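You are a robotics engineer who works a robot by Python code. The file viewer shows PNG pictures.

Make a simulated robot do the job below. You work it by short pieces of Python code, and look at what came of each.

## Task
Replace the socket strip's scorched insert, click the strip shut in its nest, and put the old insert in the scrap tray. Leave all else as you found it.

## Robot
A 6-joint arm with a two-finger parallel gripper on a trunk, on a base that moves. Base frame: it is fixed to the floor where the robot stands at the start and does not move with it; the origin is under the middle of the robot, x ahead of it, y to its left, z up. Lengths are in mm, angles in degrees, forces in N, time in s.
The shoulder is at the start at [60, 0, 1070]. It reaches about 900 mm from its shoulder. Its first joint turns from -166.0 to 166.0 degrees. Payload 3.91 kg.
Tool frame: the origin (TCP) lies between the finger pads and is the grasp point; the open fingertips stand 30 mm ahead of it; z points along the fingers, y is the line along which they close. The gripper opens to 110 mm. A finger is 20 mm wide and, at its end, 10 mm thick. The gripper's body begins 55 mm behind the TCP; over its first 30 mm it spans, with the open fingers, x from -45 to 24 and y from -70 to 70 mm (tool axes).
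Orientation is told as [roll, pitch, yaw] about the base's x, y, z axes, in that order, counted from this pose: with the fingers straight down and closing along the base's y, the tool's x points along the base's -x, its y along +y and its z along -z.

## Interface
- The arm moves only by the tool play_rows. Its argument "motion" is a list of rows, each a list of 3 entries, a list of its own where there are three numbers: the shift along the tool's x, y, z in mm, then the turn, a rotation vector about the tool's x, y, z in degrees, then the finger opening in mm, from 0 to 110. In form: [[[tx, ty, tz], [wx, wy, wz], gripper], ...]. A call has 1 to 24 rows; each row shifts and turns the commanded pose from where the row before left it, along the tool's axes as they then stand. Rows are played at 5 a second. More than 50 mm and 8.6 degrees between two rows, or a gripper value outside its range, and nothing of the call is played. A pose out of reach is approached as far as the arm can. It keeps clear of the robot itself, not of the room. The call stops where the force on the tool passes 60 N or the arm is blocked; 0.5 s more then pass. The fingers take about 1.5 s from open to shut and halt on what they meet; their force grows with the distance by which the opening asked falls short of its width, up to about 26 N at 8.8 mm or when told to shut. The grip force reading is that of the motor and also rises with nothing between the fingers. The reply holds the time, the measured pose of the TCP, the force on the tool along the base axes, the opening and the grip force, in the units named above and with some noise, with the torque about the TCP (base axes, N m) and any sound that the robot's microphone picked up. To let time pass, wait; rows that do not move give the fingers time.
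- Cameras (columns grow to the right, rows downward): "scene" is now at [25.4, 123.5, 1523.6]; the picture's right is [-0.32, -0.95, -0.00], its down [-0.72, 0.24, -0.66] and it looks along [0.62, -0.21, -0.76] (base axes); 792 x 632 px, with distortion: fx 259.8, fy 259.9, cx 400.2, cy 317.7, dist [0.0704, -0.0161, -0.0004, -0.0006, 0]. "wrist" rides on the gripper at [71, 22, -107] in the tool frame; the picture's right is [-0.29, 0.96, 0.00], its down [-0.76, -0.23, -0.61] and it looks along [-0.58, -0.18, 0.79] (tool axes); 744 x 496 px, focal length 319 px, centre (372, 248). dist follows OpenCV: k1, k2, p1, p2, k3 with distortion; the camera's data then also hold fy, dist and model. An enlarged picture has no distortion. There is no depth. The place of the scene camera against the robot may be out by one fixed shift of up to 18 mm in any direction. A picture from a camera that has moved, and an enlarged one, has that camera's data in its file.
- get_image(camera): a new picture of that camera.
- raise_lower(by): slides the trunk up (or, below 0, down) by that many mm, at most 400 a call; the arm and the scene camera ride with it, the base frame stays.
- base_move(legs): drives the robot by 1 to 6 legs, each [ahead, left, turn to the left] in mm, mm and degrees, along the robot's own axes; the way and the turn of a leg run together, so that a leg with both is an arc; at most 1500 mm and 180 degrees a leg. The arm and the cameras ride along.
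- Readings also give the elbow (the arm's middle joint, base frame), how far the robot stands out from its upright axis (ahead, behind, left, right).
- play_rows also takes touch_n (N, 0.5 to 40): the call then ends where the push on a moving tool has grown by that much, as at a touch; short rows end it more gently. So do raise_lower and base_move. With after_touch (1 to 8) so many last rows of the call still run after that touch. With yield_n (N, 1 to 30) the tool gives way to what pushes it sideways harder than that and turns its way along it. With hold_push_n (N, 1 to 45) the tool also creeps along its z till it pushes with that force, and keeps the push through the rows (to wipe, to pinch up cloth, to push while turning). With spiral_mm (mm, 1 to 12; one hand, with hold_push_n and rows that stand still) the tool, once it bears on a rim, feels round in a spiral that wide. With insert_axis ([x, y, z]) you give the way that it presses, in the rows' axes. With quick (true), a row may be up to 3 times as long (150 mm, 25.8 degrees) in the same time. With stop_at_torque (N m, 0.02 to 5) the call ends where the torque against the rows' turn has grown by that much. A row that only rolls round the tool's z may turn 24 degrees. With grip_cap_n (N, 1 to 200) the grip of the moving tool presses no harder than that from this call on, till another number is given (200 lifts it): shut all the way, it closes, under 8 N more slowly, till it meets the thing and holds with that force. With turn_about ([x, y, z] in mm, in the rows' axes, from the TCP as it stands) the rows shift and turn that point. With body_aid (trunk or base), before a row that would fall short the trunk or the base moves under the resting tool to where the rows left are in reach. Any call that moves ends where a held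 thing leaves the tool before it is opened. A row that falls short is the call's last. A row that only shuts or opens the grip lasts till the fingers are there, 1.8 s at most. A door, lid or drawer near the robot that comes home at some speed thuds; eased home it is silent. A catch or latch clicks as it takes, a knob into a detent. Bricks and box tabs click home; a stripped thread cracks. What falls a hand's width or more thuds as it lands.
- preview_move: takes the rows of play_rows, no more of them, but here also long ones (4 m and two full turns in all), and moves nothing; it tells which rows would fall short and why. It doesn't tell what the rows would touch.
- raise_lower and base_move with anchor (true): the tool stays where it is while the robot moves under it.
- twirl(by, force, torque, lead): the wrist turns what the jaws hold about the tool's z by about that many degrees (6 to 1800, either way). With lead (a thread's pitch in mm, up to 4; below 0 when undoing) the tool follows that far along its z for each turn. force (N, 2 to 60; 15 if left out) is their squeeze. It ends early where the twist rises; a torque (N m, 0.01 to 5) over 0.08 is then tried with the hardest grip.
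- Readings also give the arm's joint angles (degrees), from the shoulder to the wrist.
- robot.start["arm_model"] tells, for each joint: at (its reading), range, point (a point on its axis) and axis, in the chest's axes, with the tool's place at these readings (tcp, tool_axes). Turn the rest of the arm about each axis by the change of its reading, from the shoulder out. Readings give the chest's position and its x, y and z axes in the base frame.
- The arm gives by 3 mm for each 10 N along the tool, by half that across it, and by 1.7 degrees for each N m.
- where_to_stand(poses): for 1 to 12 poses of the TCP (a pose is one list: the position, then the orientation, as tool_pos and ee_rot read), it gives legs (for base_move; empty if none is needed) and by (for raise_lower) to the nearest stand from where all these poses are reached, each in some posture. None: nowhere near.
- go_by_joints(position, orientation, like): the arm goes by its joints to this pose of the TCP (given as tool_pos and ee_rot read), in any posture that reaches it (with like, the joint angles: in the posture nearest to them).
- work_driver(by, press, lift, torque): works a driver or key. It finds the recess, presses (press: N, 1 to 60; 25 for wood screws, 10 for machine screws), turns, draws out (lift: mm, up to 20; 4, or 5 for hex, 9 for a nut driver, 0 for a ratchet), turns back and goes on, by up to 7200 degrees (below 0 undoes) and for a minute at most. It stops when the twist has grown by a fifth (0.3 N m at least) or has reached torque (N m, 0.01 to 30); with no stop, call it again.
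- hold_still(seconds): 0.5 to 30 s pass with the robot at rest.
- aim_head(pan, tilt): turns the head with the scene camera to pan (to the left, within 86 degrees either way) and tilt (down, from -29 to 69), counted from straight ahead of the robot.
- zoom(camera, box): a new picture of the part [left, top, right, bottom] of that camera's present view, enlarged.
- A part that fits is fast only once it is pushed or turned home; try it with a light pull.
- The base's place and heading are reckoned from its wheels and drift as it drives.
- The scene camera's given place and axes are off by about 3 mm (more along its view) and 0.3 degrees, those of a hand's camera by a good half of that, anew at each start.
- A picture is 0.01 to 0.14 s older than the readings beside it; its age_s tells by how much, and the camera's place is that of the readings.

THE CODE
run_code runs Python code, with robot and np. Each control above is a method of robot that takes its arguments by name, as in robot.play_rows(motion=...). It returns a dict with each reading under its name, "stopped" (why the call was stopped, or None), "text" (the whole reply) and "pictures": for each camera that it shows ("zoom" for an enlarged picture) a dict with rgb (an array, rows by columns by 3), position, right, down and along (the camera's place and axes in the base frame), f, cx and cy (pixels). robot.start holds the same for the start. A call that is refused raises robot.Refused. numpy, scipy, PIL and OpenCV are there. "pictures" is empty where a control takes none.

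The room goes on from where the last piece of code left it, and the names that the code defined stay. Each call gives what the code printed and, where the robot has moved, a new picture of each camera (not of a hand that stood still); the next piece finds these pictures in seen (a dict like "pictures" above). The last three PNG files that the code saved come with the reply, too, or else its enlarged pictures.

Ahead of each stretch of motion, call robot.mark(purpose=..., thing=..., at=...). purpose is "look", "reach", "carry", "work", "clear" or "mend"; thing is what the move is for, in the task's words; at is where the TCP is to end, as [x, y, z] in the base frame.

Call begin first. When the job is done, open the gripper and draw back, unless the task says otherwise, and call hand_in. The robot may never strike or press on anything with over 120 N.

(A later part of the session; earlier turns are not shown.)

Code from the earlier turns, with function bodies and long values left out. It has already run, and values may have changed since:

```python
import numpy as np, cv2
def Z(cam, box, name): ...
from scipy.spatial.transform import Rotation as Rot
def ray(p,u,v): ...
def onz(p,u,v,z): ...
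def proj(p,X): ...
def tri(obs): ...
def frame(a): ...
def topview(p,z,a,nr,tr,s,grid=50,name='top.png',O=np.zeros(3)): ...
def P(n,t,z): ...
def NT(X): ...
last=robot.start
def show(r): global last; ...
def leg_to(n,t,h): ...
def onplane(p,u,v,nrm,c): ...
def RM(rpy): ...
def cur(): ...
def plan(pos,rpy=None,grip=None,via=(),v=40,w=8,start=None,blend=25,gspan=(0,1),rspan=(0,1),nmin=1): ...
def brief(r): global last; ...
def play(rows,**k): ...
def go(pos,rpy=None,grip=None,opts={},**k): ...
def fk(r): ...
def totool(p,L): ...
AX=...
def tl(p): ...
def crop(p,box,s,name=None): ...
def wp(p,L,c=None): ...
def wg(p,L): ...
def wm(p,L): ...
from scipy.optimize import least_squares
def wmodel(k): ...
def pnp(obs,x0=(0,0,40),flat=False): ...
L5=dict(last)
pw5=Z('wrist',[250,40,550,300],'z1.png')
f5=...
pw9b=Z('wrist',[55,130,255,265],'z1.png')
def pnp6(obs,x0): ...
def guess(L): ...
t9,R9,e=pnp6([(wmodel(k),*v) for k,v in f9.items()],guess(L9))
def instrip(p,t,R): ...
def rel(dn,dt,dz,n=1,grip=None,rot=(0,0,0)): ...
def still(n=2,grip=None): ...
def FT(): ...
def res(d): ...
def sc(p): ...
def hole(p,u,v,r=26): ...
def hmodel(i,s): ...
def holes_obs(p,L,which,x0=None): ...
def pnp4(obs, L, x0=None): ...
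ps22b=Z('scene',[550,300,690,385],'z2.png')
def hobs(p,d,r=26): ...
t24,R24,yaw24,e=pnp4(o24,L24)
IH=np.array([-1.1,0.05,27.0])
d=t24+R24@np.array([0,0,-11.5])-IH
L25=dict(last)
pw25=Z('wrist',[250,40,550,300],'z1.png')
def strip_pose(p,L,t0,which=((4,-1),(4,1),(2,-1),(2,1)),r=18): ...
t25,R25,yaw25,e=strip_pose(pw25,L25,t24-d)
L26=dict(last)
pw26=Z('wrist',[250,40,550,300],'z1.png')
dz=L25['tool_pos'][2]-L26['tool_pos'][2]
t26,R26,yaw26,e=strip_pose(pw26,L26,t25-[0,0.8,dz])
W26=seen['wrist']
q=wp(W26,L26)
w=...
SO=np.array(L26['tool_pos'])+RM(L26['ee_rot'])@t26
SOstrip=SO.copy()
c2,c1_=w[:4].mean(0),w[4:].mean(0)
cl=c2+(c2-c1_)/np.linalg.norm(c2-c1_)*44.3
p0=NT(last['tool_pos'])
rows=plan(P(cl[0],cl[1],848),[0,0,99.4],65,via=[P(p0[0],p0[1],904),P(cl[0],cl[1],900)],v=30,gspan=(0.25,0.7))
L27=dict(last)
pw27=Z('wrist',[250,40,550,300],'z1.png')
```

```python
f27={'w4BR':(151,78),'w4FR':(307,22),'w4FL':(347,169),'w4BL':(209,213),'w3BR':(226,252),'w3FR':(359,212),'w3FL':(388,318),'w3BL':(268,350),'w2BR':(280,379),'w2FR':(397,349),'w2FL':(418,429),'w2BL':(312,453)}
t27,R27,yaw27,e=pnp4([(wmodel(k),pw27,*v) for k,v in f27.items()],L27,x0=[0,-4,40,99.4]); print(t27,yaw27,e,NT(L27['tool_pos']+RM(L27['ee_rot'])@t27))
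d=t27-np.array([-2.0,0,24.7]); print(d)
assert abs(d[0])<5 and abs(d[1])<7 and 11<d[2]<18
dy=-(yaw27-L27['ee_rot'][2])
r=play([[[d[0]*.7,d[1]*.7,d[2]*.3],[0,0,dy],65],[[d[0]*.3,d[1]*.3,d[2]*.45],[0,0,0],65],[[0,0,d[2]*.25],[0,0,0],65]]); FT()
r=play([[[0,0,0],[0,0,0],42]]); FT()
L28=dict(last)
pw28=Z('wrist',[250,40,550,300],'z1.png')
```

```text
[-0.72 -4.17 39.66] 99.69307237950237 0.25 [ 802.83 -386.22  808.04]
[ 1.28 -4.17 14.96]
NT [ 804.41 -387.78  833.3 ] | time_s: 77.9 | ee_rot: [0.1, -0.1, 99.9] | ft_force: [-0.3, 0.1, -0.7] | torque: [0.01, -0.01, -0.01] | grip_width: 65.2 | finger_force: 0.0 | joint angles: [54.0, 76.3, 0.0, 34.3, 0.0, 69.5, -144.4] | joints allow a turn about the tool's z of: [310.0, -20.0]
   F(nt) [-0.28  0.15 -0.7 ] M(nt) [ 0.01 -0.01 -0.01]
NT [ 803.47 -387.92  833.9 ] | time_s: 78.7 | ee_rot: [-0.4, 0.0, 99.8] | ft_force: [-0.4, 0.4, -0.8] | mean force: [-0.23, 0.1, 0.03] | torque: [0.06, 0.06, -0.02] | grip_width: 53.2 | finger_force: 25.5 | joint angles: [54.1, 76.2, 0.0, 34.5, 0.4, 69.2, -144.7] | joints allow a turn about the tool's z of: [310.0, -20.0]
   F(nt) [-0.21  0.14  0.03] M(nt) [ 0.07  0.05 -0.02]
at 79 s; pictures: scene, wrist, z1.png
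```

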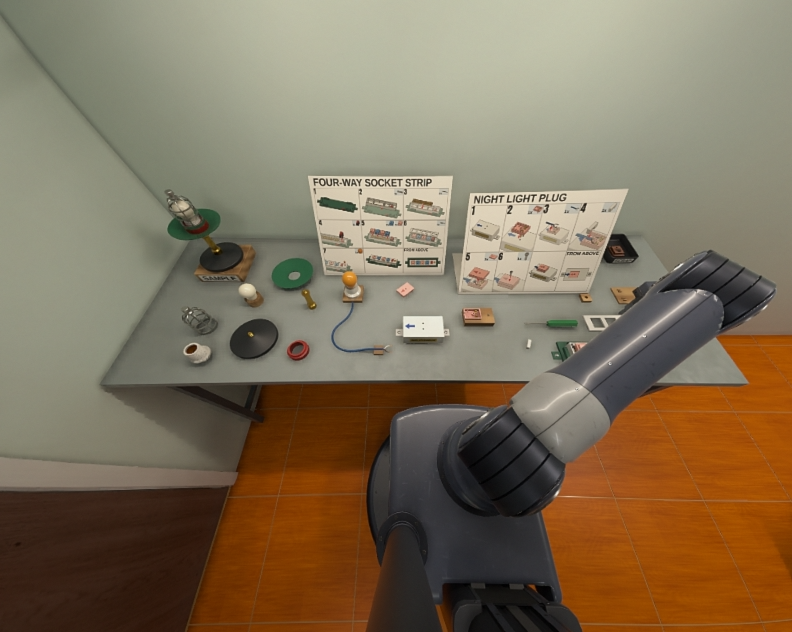

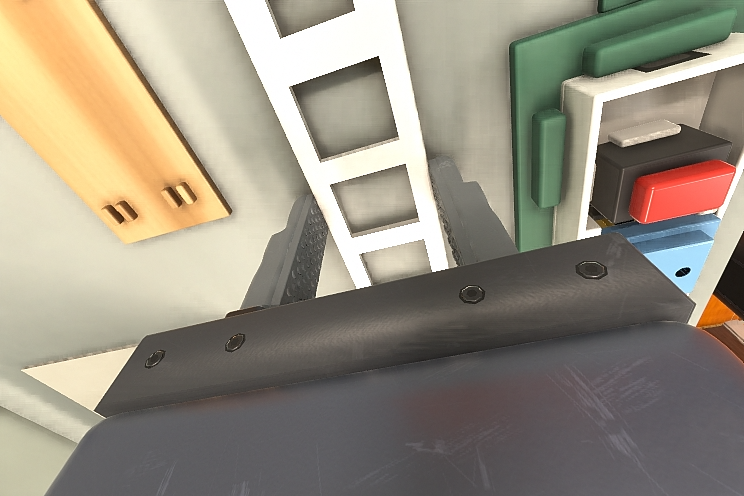

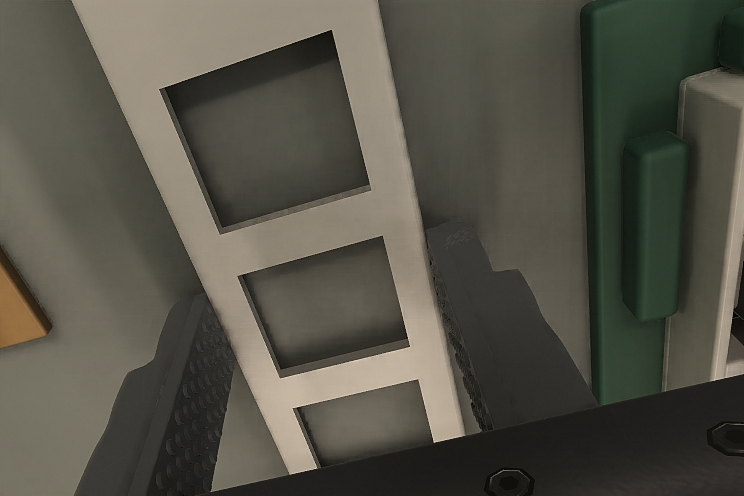

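```python
f28={'w4BR':(159,89),'w4FR':(332,29),'w4FL':(371,190),'w4BL':(220,235),'w3BR':(237,276),'w3FR':(383,235),'w3FL':(410,346),'w3BL':(280,378),'w2BR':(292,408),'w2FR':(418,379)}
tl28,Rl28,yl,e=pnp4([(wmodel(k),pw28,*v) for k,v in f28.items()],L28,x0=[-2,0,25,99.4]); print(tl28,yl,e)
rpy=[-0.3,0,99.6-(yl-99.8)]
home=SOstrip-RM(rpy)@tl28; print(NT(home))
robot.mark(purpose='carry',thing="socket strip's lid",at=home.tolist())
p0=np.array(last['tool_pos'])
r=go(home+[0,0,22],rpy,via=[[p0[0],p0[1],908],home+[0,0,43]],v=28,blend=18)
L29=dict(last)
pw29=Z('wrist',[250,40,550,300],'z1.png')
```

```text
[-1.75  0.11 25.14] 99.63482953370851 0.38
[ 698.44 -298.36  865.62]
NT [ 697.9  -298.94  886.3 ] | time_s: 81.1 | ee_rot: [0.1, -0.1, 99.7] | ft_force: [0.9, -0.7, -0.1] | torque: [0.01, 0.01, 0.01] | grip_width: 53.2 | finger_force: 25.9 | joint angles: [57.7, 51.8, 0.0, 75.2, 0.0, 53.1, -148.2] | joints allow a turn about the tool's z of: [320.0, -20.0]
at 81 s; pictures: scene, wrist, z1.png
```

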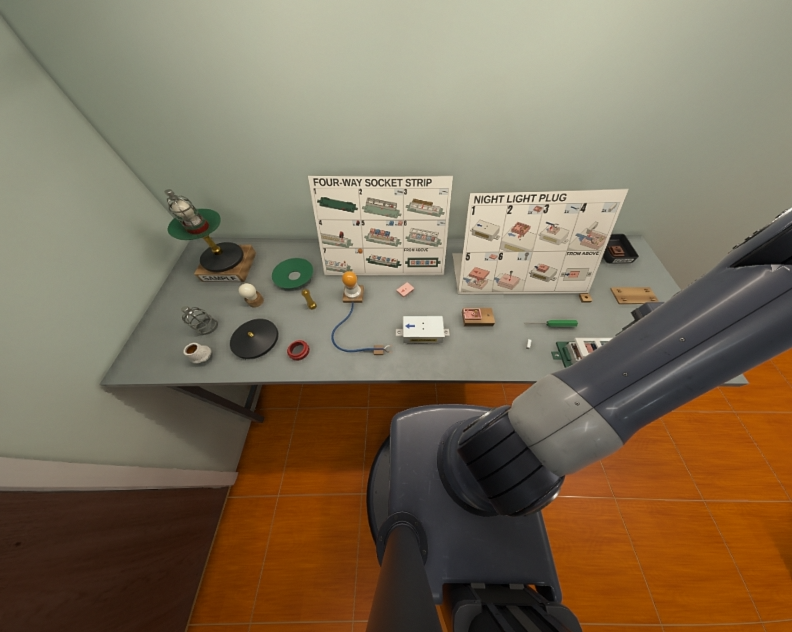

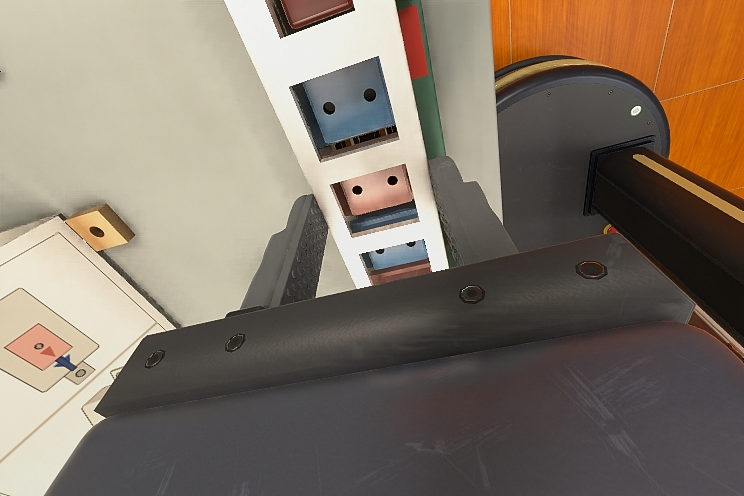

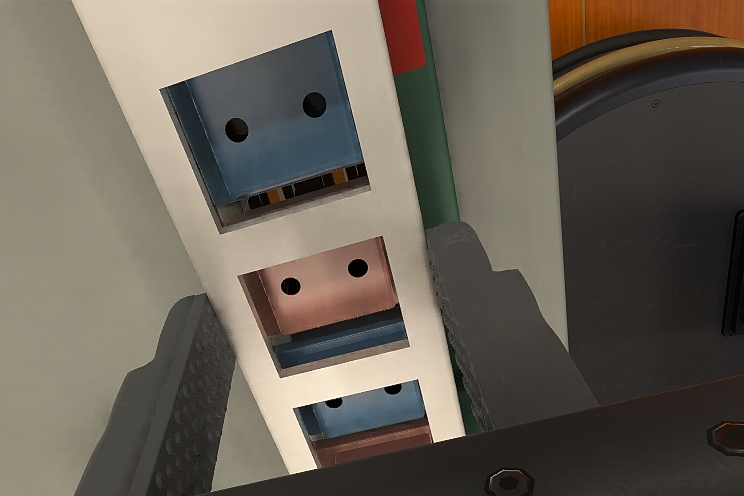

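```python
o29=hobs(pw29,{(4,-1):(237,130),(4,1):(314,105),(3,-1):(291,286),(3,1):(358,268)},17)+[(hmodel(2,-1),pw29,334,401.3),(hmodel(2,1),pw29,393.3,387.2)]
t29,R29,y29,e=pnp4(o29,L29,x0=[-2,0,46,99.6]); print(t29,y29,e)
q=instrip(pw29,t29,R29); print([onz(q,*o[2:],-2) for o in o29])
print(pnp4(o29[:2]+o29[4:],L29,x0=[-2,0,46,99.6])[::2])
print('lid in strip frame',R29.T@(tl28-t29),Rot.from_matrix(R29@Rl28.T).as_rotvec(degrees=True))
# reference: shut strip, windows against holes
o5=holes_obs(pw5,L5,[(4,1),(4,-1),(2,1),(2,-1)],x0=np.array([-1.45,0,24.3,0,0,0]))
print(pnp4(o5,L5,x0=[-1,0,24,99.5])[::2],pnp4([(wmodel(k),*v) for k,v in f5.items()],L5,x0=[-1,0,24,99.5])[::2])
```

```text
[-1.35 -0.16 46.25] 99.41173420887986 0.75
[array([42.02, -9.36, -2.  ]), array([42.01,  9.65, -2.  ]), array([ 0.05, -9.9 , -2.  ]), array([-0.03,  9.11, -2.  ]), array([-42.05,  -9.26,  -2.  ]), array([-42.  ,   9.79,  -2.  ])]
(array([-1.35,  0.04, 46.24]), np.float64(99.49190127324151))
lid in strip frame [ -0.36   0.23 -21.12] [0.5  0.1  0.12]
(array([-1.31,  0.16, 23.99]), np.float64(99.67815326618118)) (array([-1.45,  0.08, 24.33]), np.float64(99.74061810667529))
at 81 s; pictures: none, as the robot has not moved
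```

```python
rows=[[[0.25,0,4.0],[0.2,0.1,0.05],42],[[0,0,4],[0,0,0],42]]+[[[0,0,2],[0,0,0],42]]*8
r=play(rows,touch_n=4); FT()
L30=dict(last)
pw30=Z('wrist',[250,40,550,300],'z1.png')
dz=L29['tool_pos'][2]-L30['tool_pos'][2]
t30,R30,y30,e=strip_pose(pw30,L30,t29-[0.25,0,dz]); print(t30,y30,e,t30-tl28)
ps30=Z('scene',[545,320,635,380],'z2.png')
```

```text
NT [ 699.38 -298.59  874.  ] | time_s: 83.2 | ee_rot: [-0.4, 0.4, 99.8] | ft_force: [0.4, 0.2, 0.2] | torque: [0.01, 0.0, 0.02] | grip_width: 53.2 | finger_force: 25.8 | joint angles: [57.7, 53.0, 0.0, 75.7, 0.2, 50.7, -148.2] | joints allow a turn about the tool's z of: [320.0, -20.0] | stopped in row 8: the force on the tool changed by as much as was asked; the commanded pose now lies on the row's line, as far along as the tool got
STOPPED stopped in row 8: the force on the tool changed by as much as was asked; the commanded pose now lies on the row's line, as far along as the tool got
   F(nt) [0.43 0.13 0.2 ] M(nt) [ 0.01 -0.    0.02]
[-1.63  1.28 32.85] 99.46994268983015 0.15 [0.11 1.17 7.71]
at 83 s; pictures: scene, wrist, z1.png, z2.png
```

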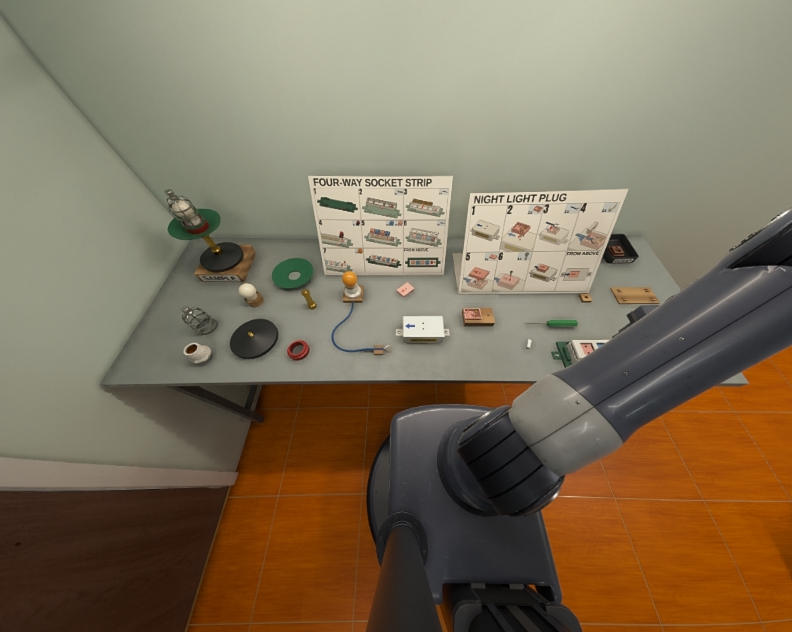

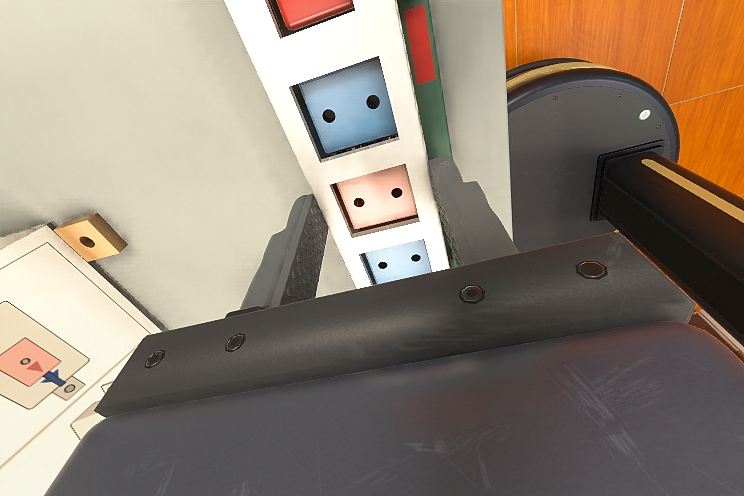

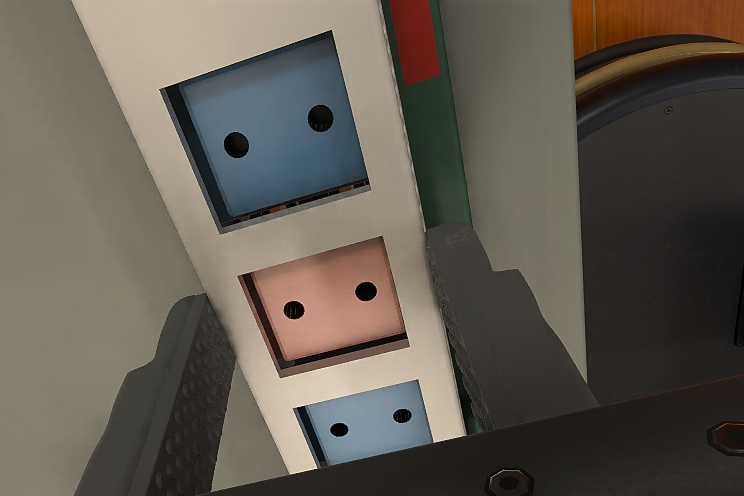

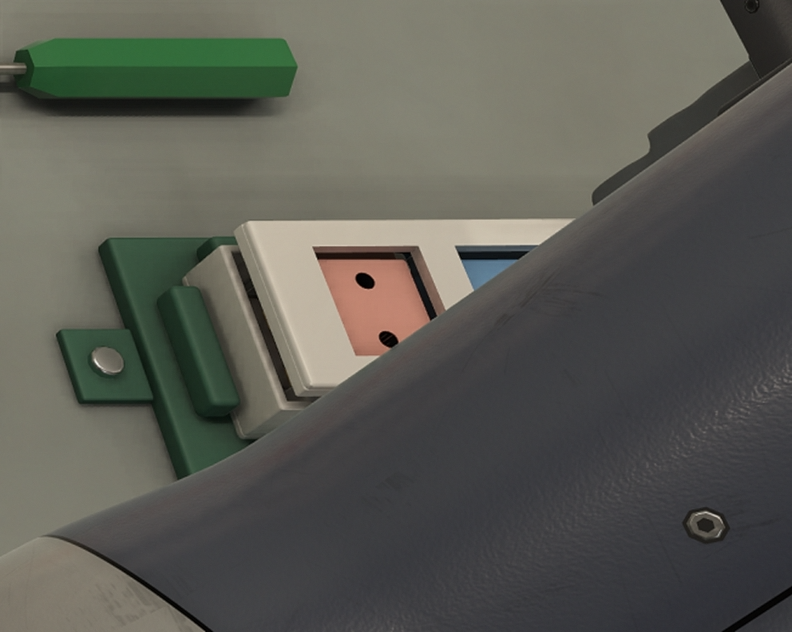

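```python
rows=[[[0,1.0,0.3],[0,0,0.12],42]]+[[[0,0,1.4],[0,0,0],42]]*7
r=play(rows,touch_n=5); FT()
L31=dict(last)
pw31=Z('wrist',[250,40,550,300],'z1.png')
dz=L30['tool_pos'][2]-L31['tool_pos'][2]
t31,R31,y31,e=strip_pose(pw31,L31,t30-[0,1,dz]); print(t31,y31,e,t31-tl28)
ps31=Z('scene',[545,320,635,380],'z2.png')
```

```text
NT [ 700.18 -298.63  866.8 ] | time_s: 85.2 | ee_rot: [-0.3, 0.0, 99.4] | ft_force: [0.0, 0.0, 1.9] | torque: [0.11, 0.01, -0.01] | grip_width: 53.2 | finger_force: 26.0 | joint angles: [57.8, 53.9, 0.0, 75.4, 0.4, 50.5, -148.3] | joints allow a turn about the tool's z of: [320.0, -20.0] | stopped in row 8: the force on the tool changed by as much as was asked; the commanded pose now lies on the row's line, as far along as the tool got
STOPPED stopped in row 8: the force on the tool changed by as much as was asked; the commanded pose now lies on the row's line, as far along as the tool got
   F(nt) [0.  0.  1.9] M(nt) [ 0.11 -0.01 -0.01]
[-1.59  0.39 26.35] 99.34467004114417 0.17 [0.15 0.28 1.21]
at 85 s; pictures: scene, wrist, z1.png, z2.png
```

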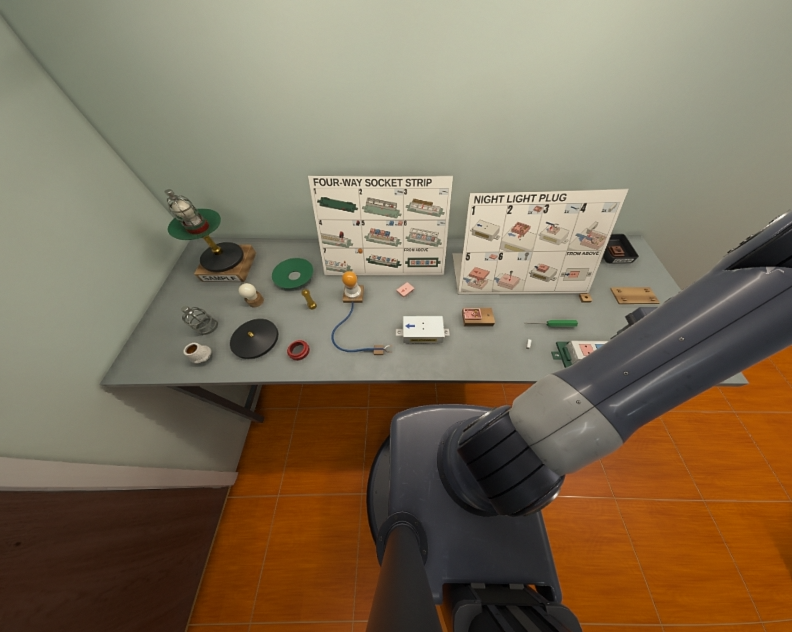

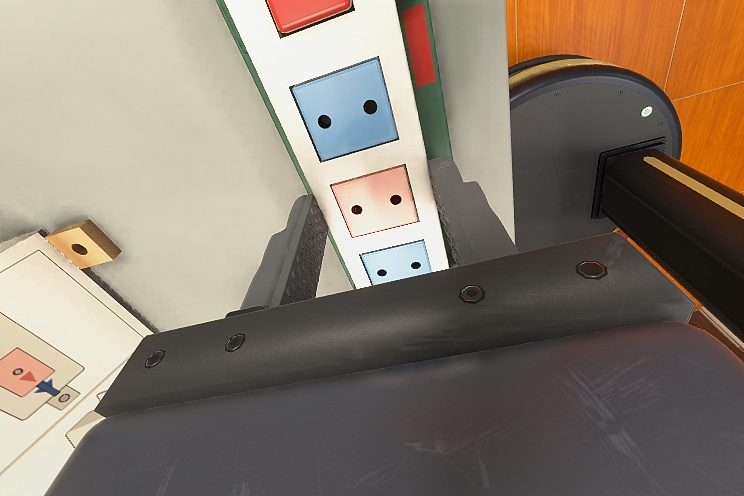

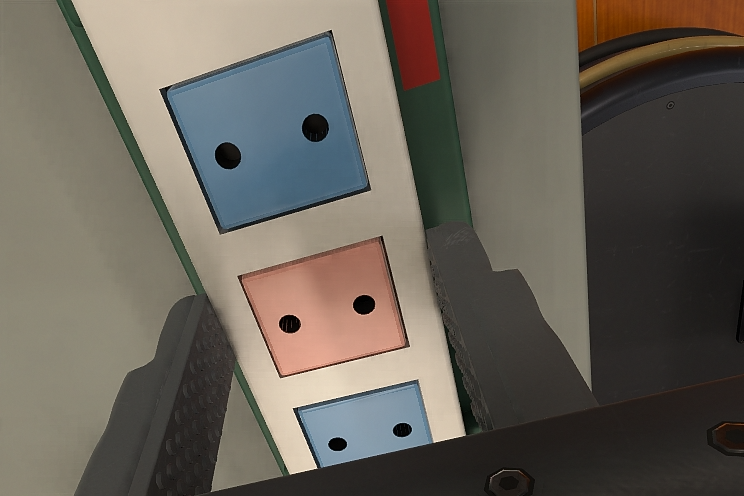

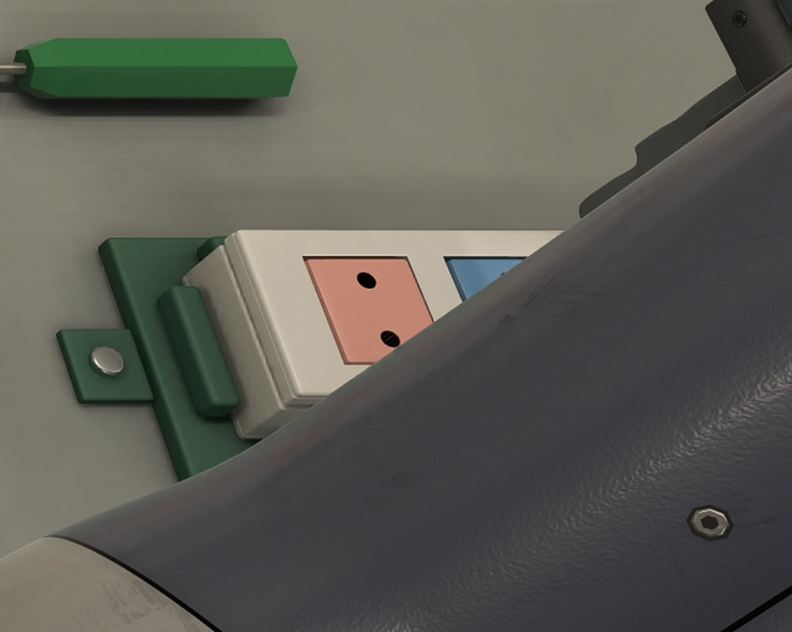

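```python
robot.mark(purpose='work',thing="socket strip",at=(np.array(last['tool_pos'])-[0,0,1.5]).tolist())
pressed=0
r=play([[[0,0,1.5],[0,0,0],42]]*4+still(2)); FT(); pressed+=6
if 'click' not in r['text']:
    r=play([[[0,0,1.3],[0,0,0],42]]*3+still(2)); FT(); pressed+=3.9
L32=dict(last)
pw32=Z('wrist',[250,40,550,300],'z1.png')
dz=L31['tool_pos'][2]-L32['tool_pos'][2]
t32,R32,y32,e=strip_pose(pw32,L32,t31-[0,0,dz]); print(t32,y32,e,t32-tl28)
ps32=Z('scene',[545,320,635,380],'z2.png')
```

```text
NT [ 699.87 -298.68  866.5 ] | time_s: 86.5 | ee_rot: [-0.4, 0.1, 99.5] | ft_force: [0.0, 0.8, 13.1] | mean force: [0.42, 0.9, 13.1] | torque: [0.17, 0.1, -0.05] | grip_width: 53.2 | finger_force: 25.7 | joint angles: [57.9, 54.0, 0.0, 75.4, 0.4, 50.3, -148.3] | joints allow a turn about the tool's z of: [320.0, -20.0]
   F(nt) [ 0.57  0.81 13.1 ] M(nt) [ 0.18  0.07 -0.05]
NT [ 698.24 -298.7   865.5 ] | time_s: 87.6 | ee_rot: [-0.4, 0.2, 99.5] | ft_force: [-0.5, 2.6, 19.3] | mean force: [-0.5, 2.89, 20.08] | torque: [0.19, 0.07, 0.03] | grip_width: 53.2 | finger_force: 26.5 | joint angles: [57.8, 54.1, 0.0, 75.5, 0.4, 50.1, -148.2] | joints allow a turn about the tool's z of: [320.0, -20.0] | heard: snap
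   F(nt) [ 0.    2.93 20.08] M(nt) [0.2  0.04 0.03]
[-1.28  0.04 25.1 ] 99.48172518994869 0.17 [ 0.46 -0.06 -0.04]
at 88 s; pictures: scene, wrist, z1.png, z2.png
```

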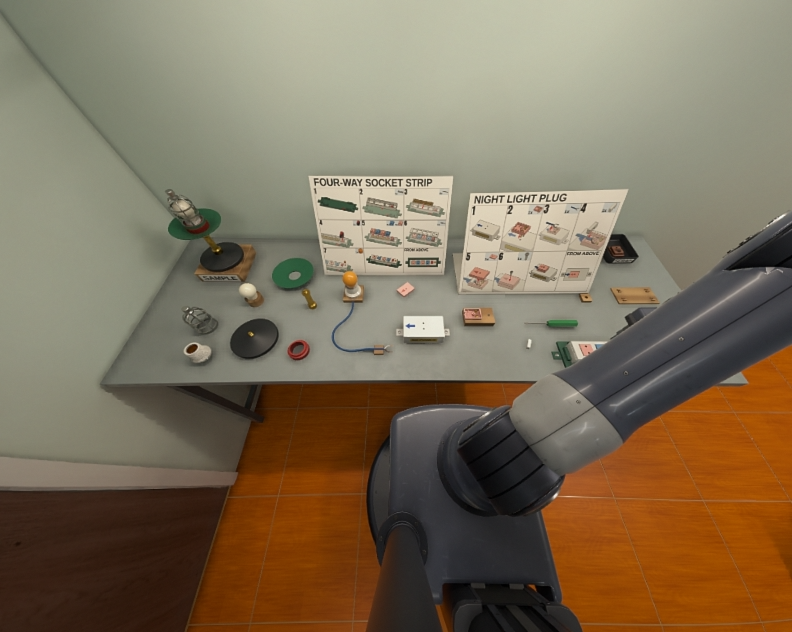

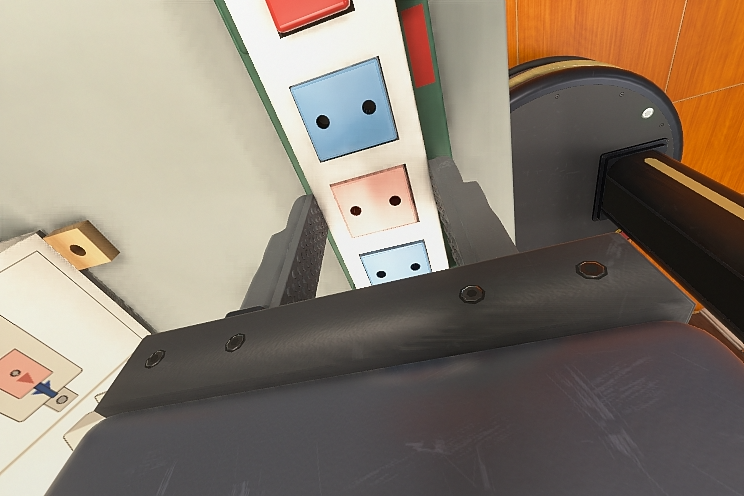

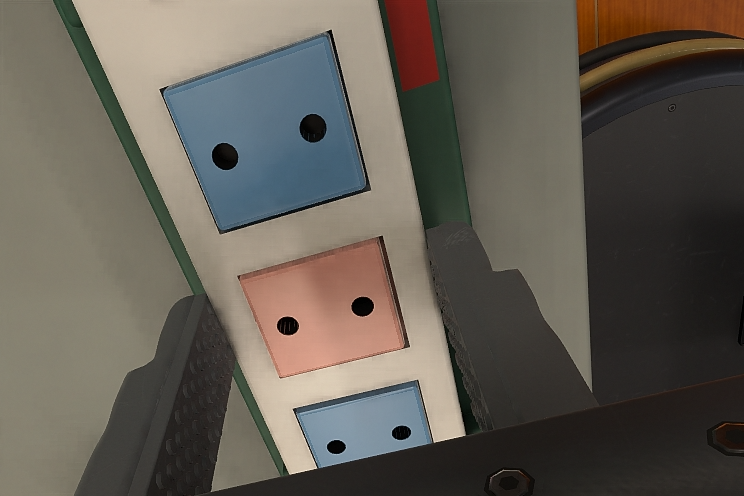

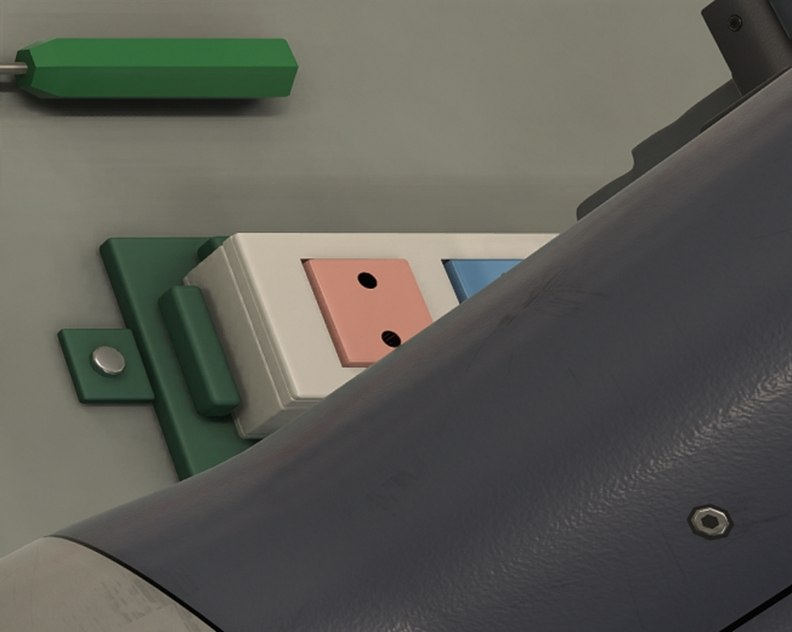

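```python
robot.mark(purpose='work',thing="socket strip",at=(np.array(last['tool_pos'])+[0,0,3.5]).tolist())
r=play([[[0,0,-4],[0,0,0],42]]*2+[[[0,0,-2],[0,0,0],42]]*2+still(2)); FT()
L33=dict(last)
pw33=Z('wrist',[250,40,550,300],'z1.png')
t33,R33,y33,e=strip_pose(pw33,L33,t32); print(t33,y33,e,t33-tl28)
ps33=Z('scene',[545,320,635,380],'z2.png')
```

```text
NT [ 697.58 -297.87  868.3 ] | time_s: 88.9 | ee_rot: [-0.4, -0.1, 99.6] | ft_force: [1.7, 2.2, -3.2] | mean force: [0.75, 0.94, -3.55] | torque: [0.14, -0.06, 0.05] | grip_width: 53.2 | finger_force: 26.3 | joint angles: [58.0, 53.7, 0.0, 75.6, 0.6, 50.6, -148.6] | joints allow a turn about the tool's z of: [320.0, -20.0]
   F(nt) [ 0.9   0.8  -3.55] M(nt) [ 0.13 -0.08  0.05]
[-1.14  0.09 24.79] 99.55310566567589 0.26 [ 0.6  -0.02 -0.35]
at 89 s; pictures: scene, wrist, z1.png, z2.png
```

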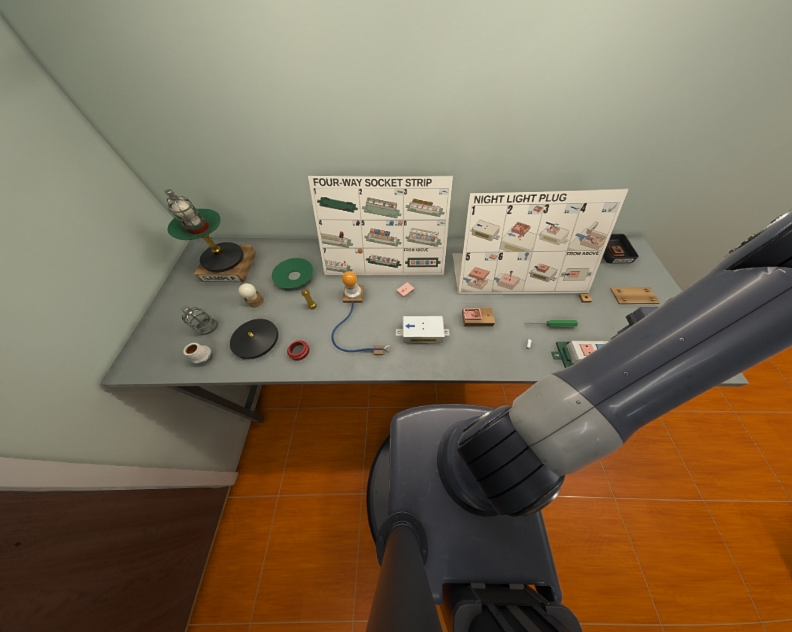

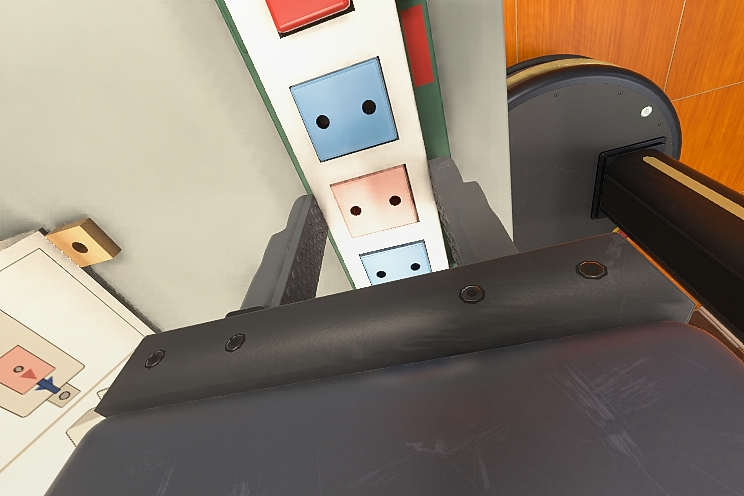

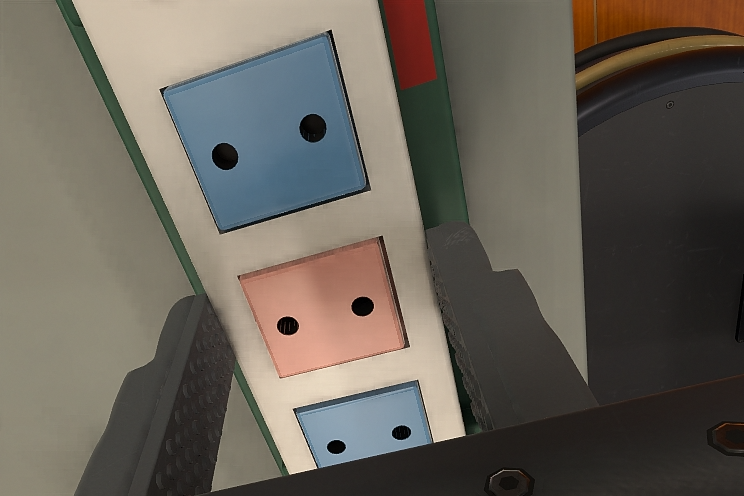

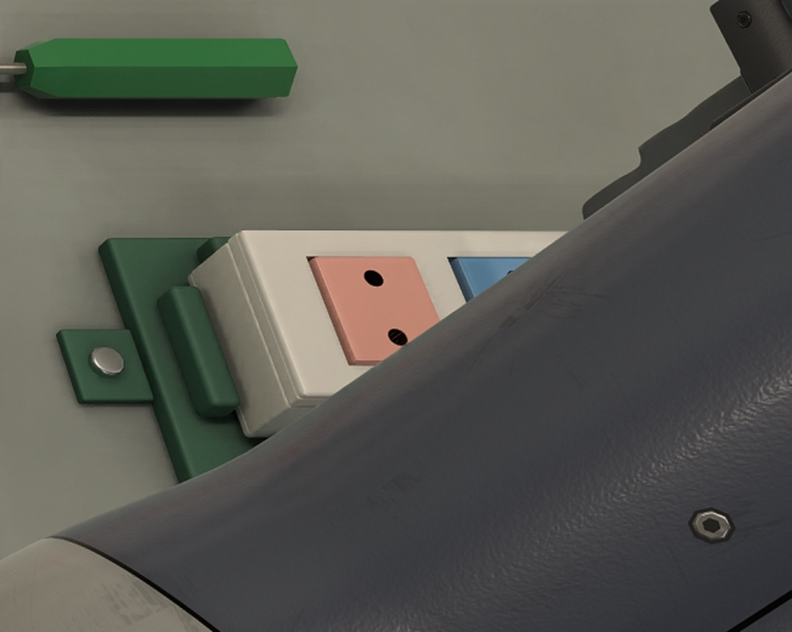

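```python
robot.mark(purpose='carry',thing="socket strip",at=(np.array(last['tool_pos'])-[0,0,3]).tolist())
r=play([[[0,0,1.5],[0,0,0],42]]*5,touch_n=7); FT()
robot.mark(purpose='clear',thing="socket strip",at=P(650,-385,1000).tolist())
r=play([[[0,0,0],[0,0,0],68]])
p0=NT(last['tool_pos'])
rows=plan(P(650,-385,1000),[0,0,95],90,via=[P(p0[0],p0[1],925)],v=35,gspan=(0.3,0.9),rspan=(0.35,1))
print(robot.preview_move(motion=rows)['text'])
r=play(rows)
L34=dict(last)
pw34=Z('wrist',[170,20,500,330],'z1.png')
ps34=Z('scene',[545,220,700,385],'z2.png')
ps34b=Z('scene',[160,170,550,390],'z3.png')
```

```text
NT [ 698.87 -298.6   866.3 ] | time_s: 90.5 | ee_rot: [-0.3, 0.1, 99.6] | ft_force: [-0.4, 2.1, 0.9] | torque: [0.01, -0.01, 0.03] | grip_width: 53.2 | finger_force: 26.0 | joint angles: [57.8, 54.0, 0.0, 75.6, 0.3, 50.1, -148.2] | joints allow a turn about the tool's z of: [320.0, -20.0] | stopped in row 5: the force on the tool changed by as much as was asked; the commanded pose now lies on the row's line, as far along as the tool got
STOPPED stopped in row 5: the force on the tool changed by as much as was asked; the commanded pose now lies on the row's line, as far along as the tool got
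   F(nt) [-0.03  2.14  0.9 ] M(nt) [ 0.01 -0.01  0.03]
NT [ 697.37 -299.05  865.3 ] | time_s: 91.3 | ee_rot: [-0.3, 0.1, 99.6] | ft_force: [-0.1, -0.5, 0.1] | mean force: [-0.56, 1.06, 0.31] | torque: [0.02, 0.03, -0.05] | grip_width: 68.5 | finger_force: 0.1 | joint angles: [57.8, 54.0, 0.0, 75.5, 0.3, 50.2, -148.2] | joints allow a turn about the tool's z of: [320.0, -20.0]
every row is in reach
NT [ 649.82 -385.36 1000.4 ] | time_s: 93.1 | ee_rot: [-0.1, 0.0, 95.2] | ft_force: [0.2, 0.4, 0.3] | torque: [-0.01, 0.0, 0.01] | grip_width: 89.9 | finger_force: 0.1 | joint angles: [66.4, 49.6, 0.0, 56.6, 0.1, 73.7, -152.1] | joints allow a turn about the tool's z of: [320.0, -20.0]
at 93 s; pictures: scene, wrist, z1.png, z2.png, z3.png
```

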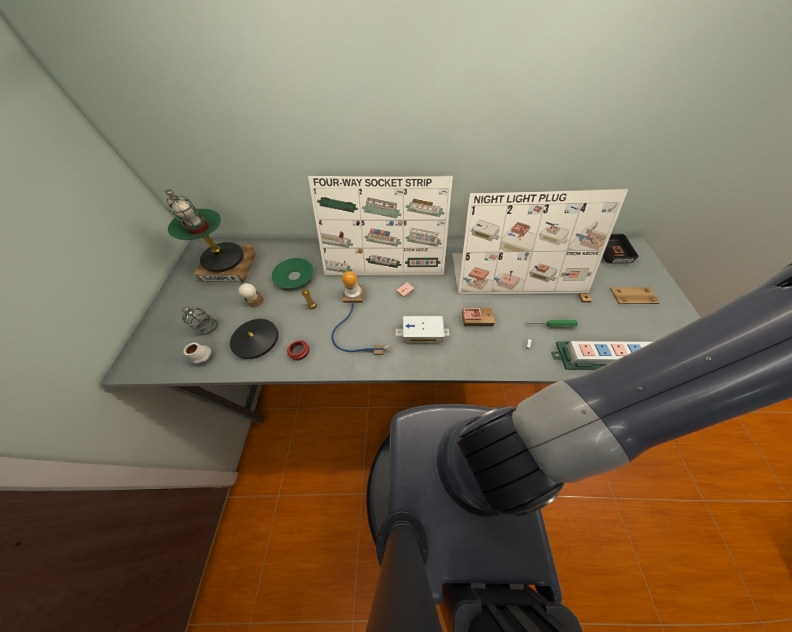

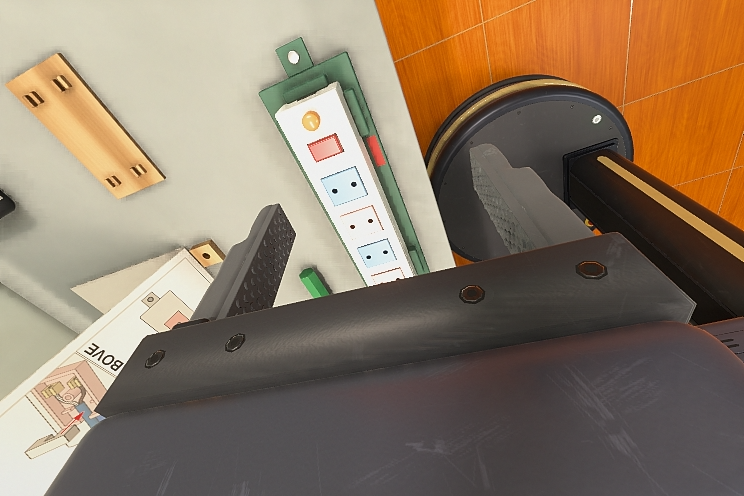

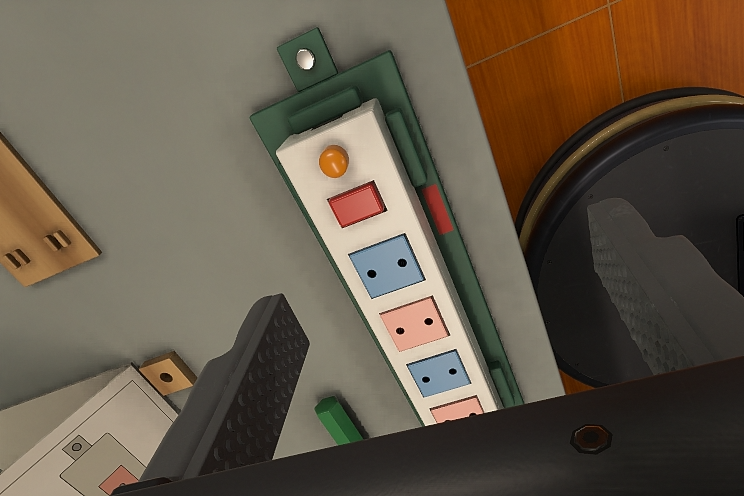

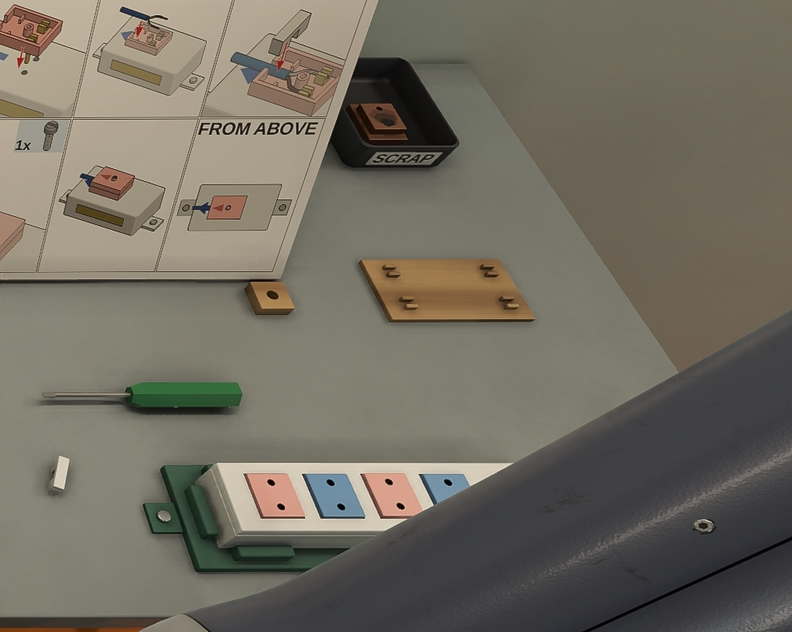

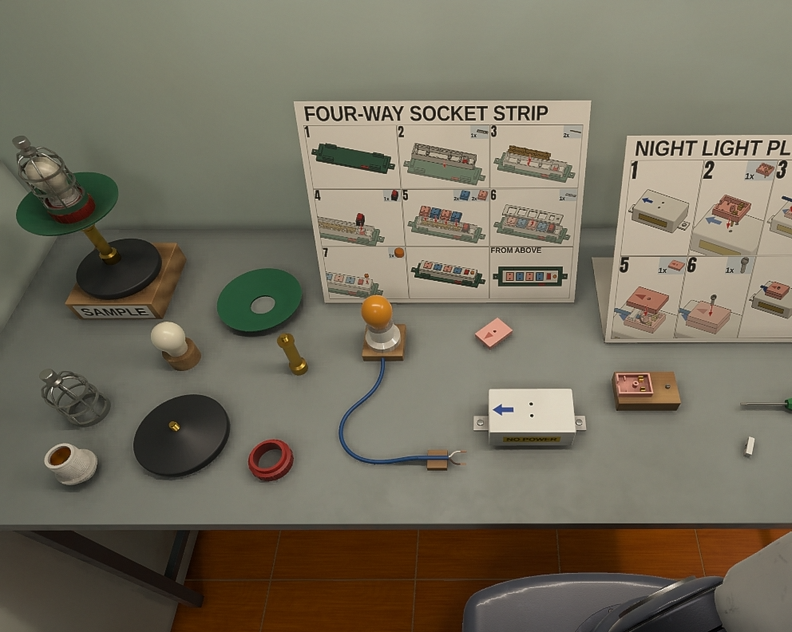

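```python
pw35=Z('wrist',[255,75,385,175],'z1.png')
ps35=Z('scene',[548,325,660,378],'z2.png')
o=hobs(pw34,{(4,-1):(372,273),(4,1):(402,263),(2,-1):(426,379),(2,1):(452,371)},9)+[((118.5,-26.7,0),pw34,276,151)]
t,R,y,e=pnp4(o,L34,x0=[-85,-50,160,99.5]); print(NT(L34['tool_pos']+RM(L34['ee_rot'])@t),y,e)
def orange(p,box):
    l,tp,r,b=box; hsv=cv2.cvtColor(np.ascontiguousarray(p['rgb'][tp:b,l:r]),cv2.COLOR_RGB2HSV)
    m=((hsv[...,1]>150)&(hsv[...,0]>8)&(hsv[...,0]<25)).astype(np.uint8)
    c=max(cv2.findContours(m,cv2.RETR_EXTERNAL,cv2.CHAIN_APPROX_NONE)[0],key=len)[:,0]+[l,tp]; return c
def side(q,c):
    X=np.array([onplane(q,*uv,np.array([0,1,0]),0) for uv in c]); return X
# lens outline as rays, lid frame: smallest height at which each outline ray passes x = axis + 5
def lens_h(q,c,ax):
    X=np.array([onplane(q,*uv,np.array([1,0,0]),ax+5) for uv in c]); X=X[np.abs(X[:,1])<2.5]; return X[:,2].min()
q0=instrip(pw9b,t9,R9)
def fitcam(p,obs,x0):
    def res(x):
        Rr=RM([0,0,x[3]]); return np.concatenate([proj(p,x[:3]+Rr@np.array(M,float))[0]-[u,v] for M,u,v in obs])
    s=least_squares(res,x0); Rr=RM([0,0,s.x[3]]); q=dict(p); q['position']=Rr.T@(p['position']-s.x[:3])
    for k in AX: q[k]=Rr.T@p[k]
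    return q,np.sqrt(np.mean(s.fun**2))
q1,e1=fitcam(ps22b,[((118.5,-26.7,0),655,152),((118.5,26.7,0),709,242),((-115.8,-26.7,0),195,153),((-115.8,26.7,0),233,245),(wmodel('w1BL'),235,168),(wmodel('w4FR'),578,227)],np.r_[P(803,-386,808),99.5])
q0,e0=fitcam(pw9b,[((118.5,-26.7,0),249,474),((118.5,26.7,0),42,263),(wmodel('w4BL'),559,392),(wmodel('w4FR'),303,253),(wmodel('w3FR'),484,213),(wmodel('w3FL'),636,181)],np.r_[P(698,-300,840),99.5])
print('lens top before',lens_h(q0,orange(pw9b,(110,330,240,430)),106),e0,'after',lens_h(q1,orange(ps22b,(630,168,695,215)),106),e1)
```

```text
[ 696.98 -298.4   841.73] 99.15977412268333 0.54
lens top before -9.534234918385238 0.9484655311561437 after -8.592127196760202 0.9123087560425112
at 93 s; pictures: z1.png, z2.png
```

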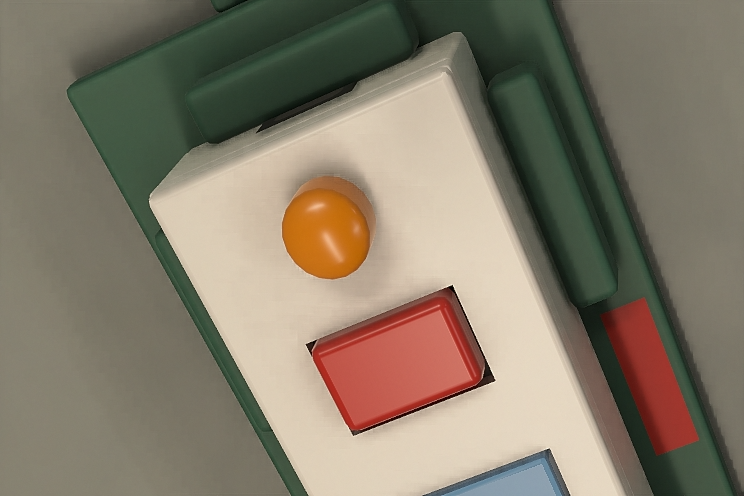

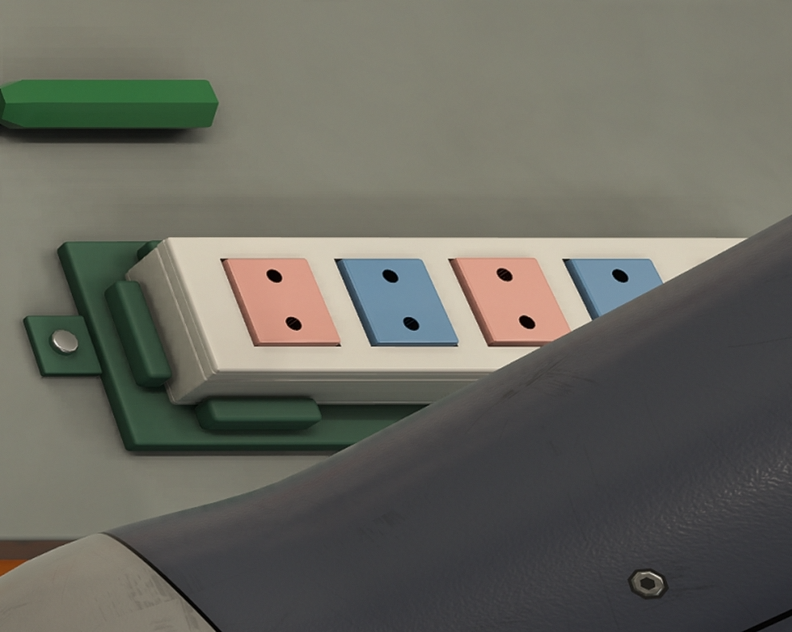

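Request:
hand_in()

```text
Handed in.
```

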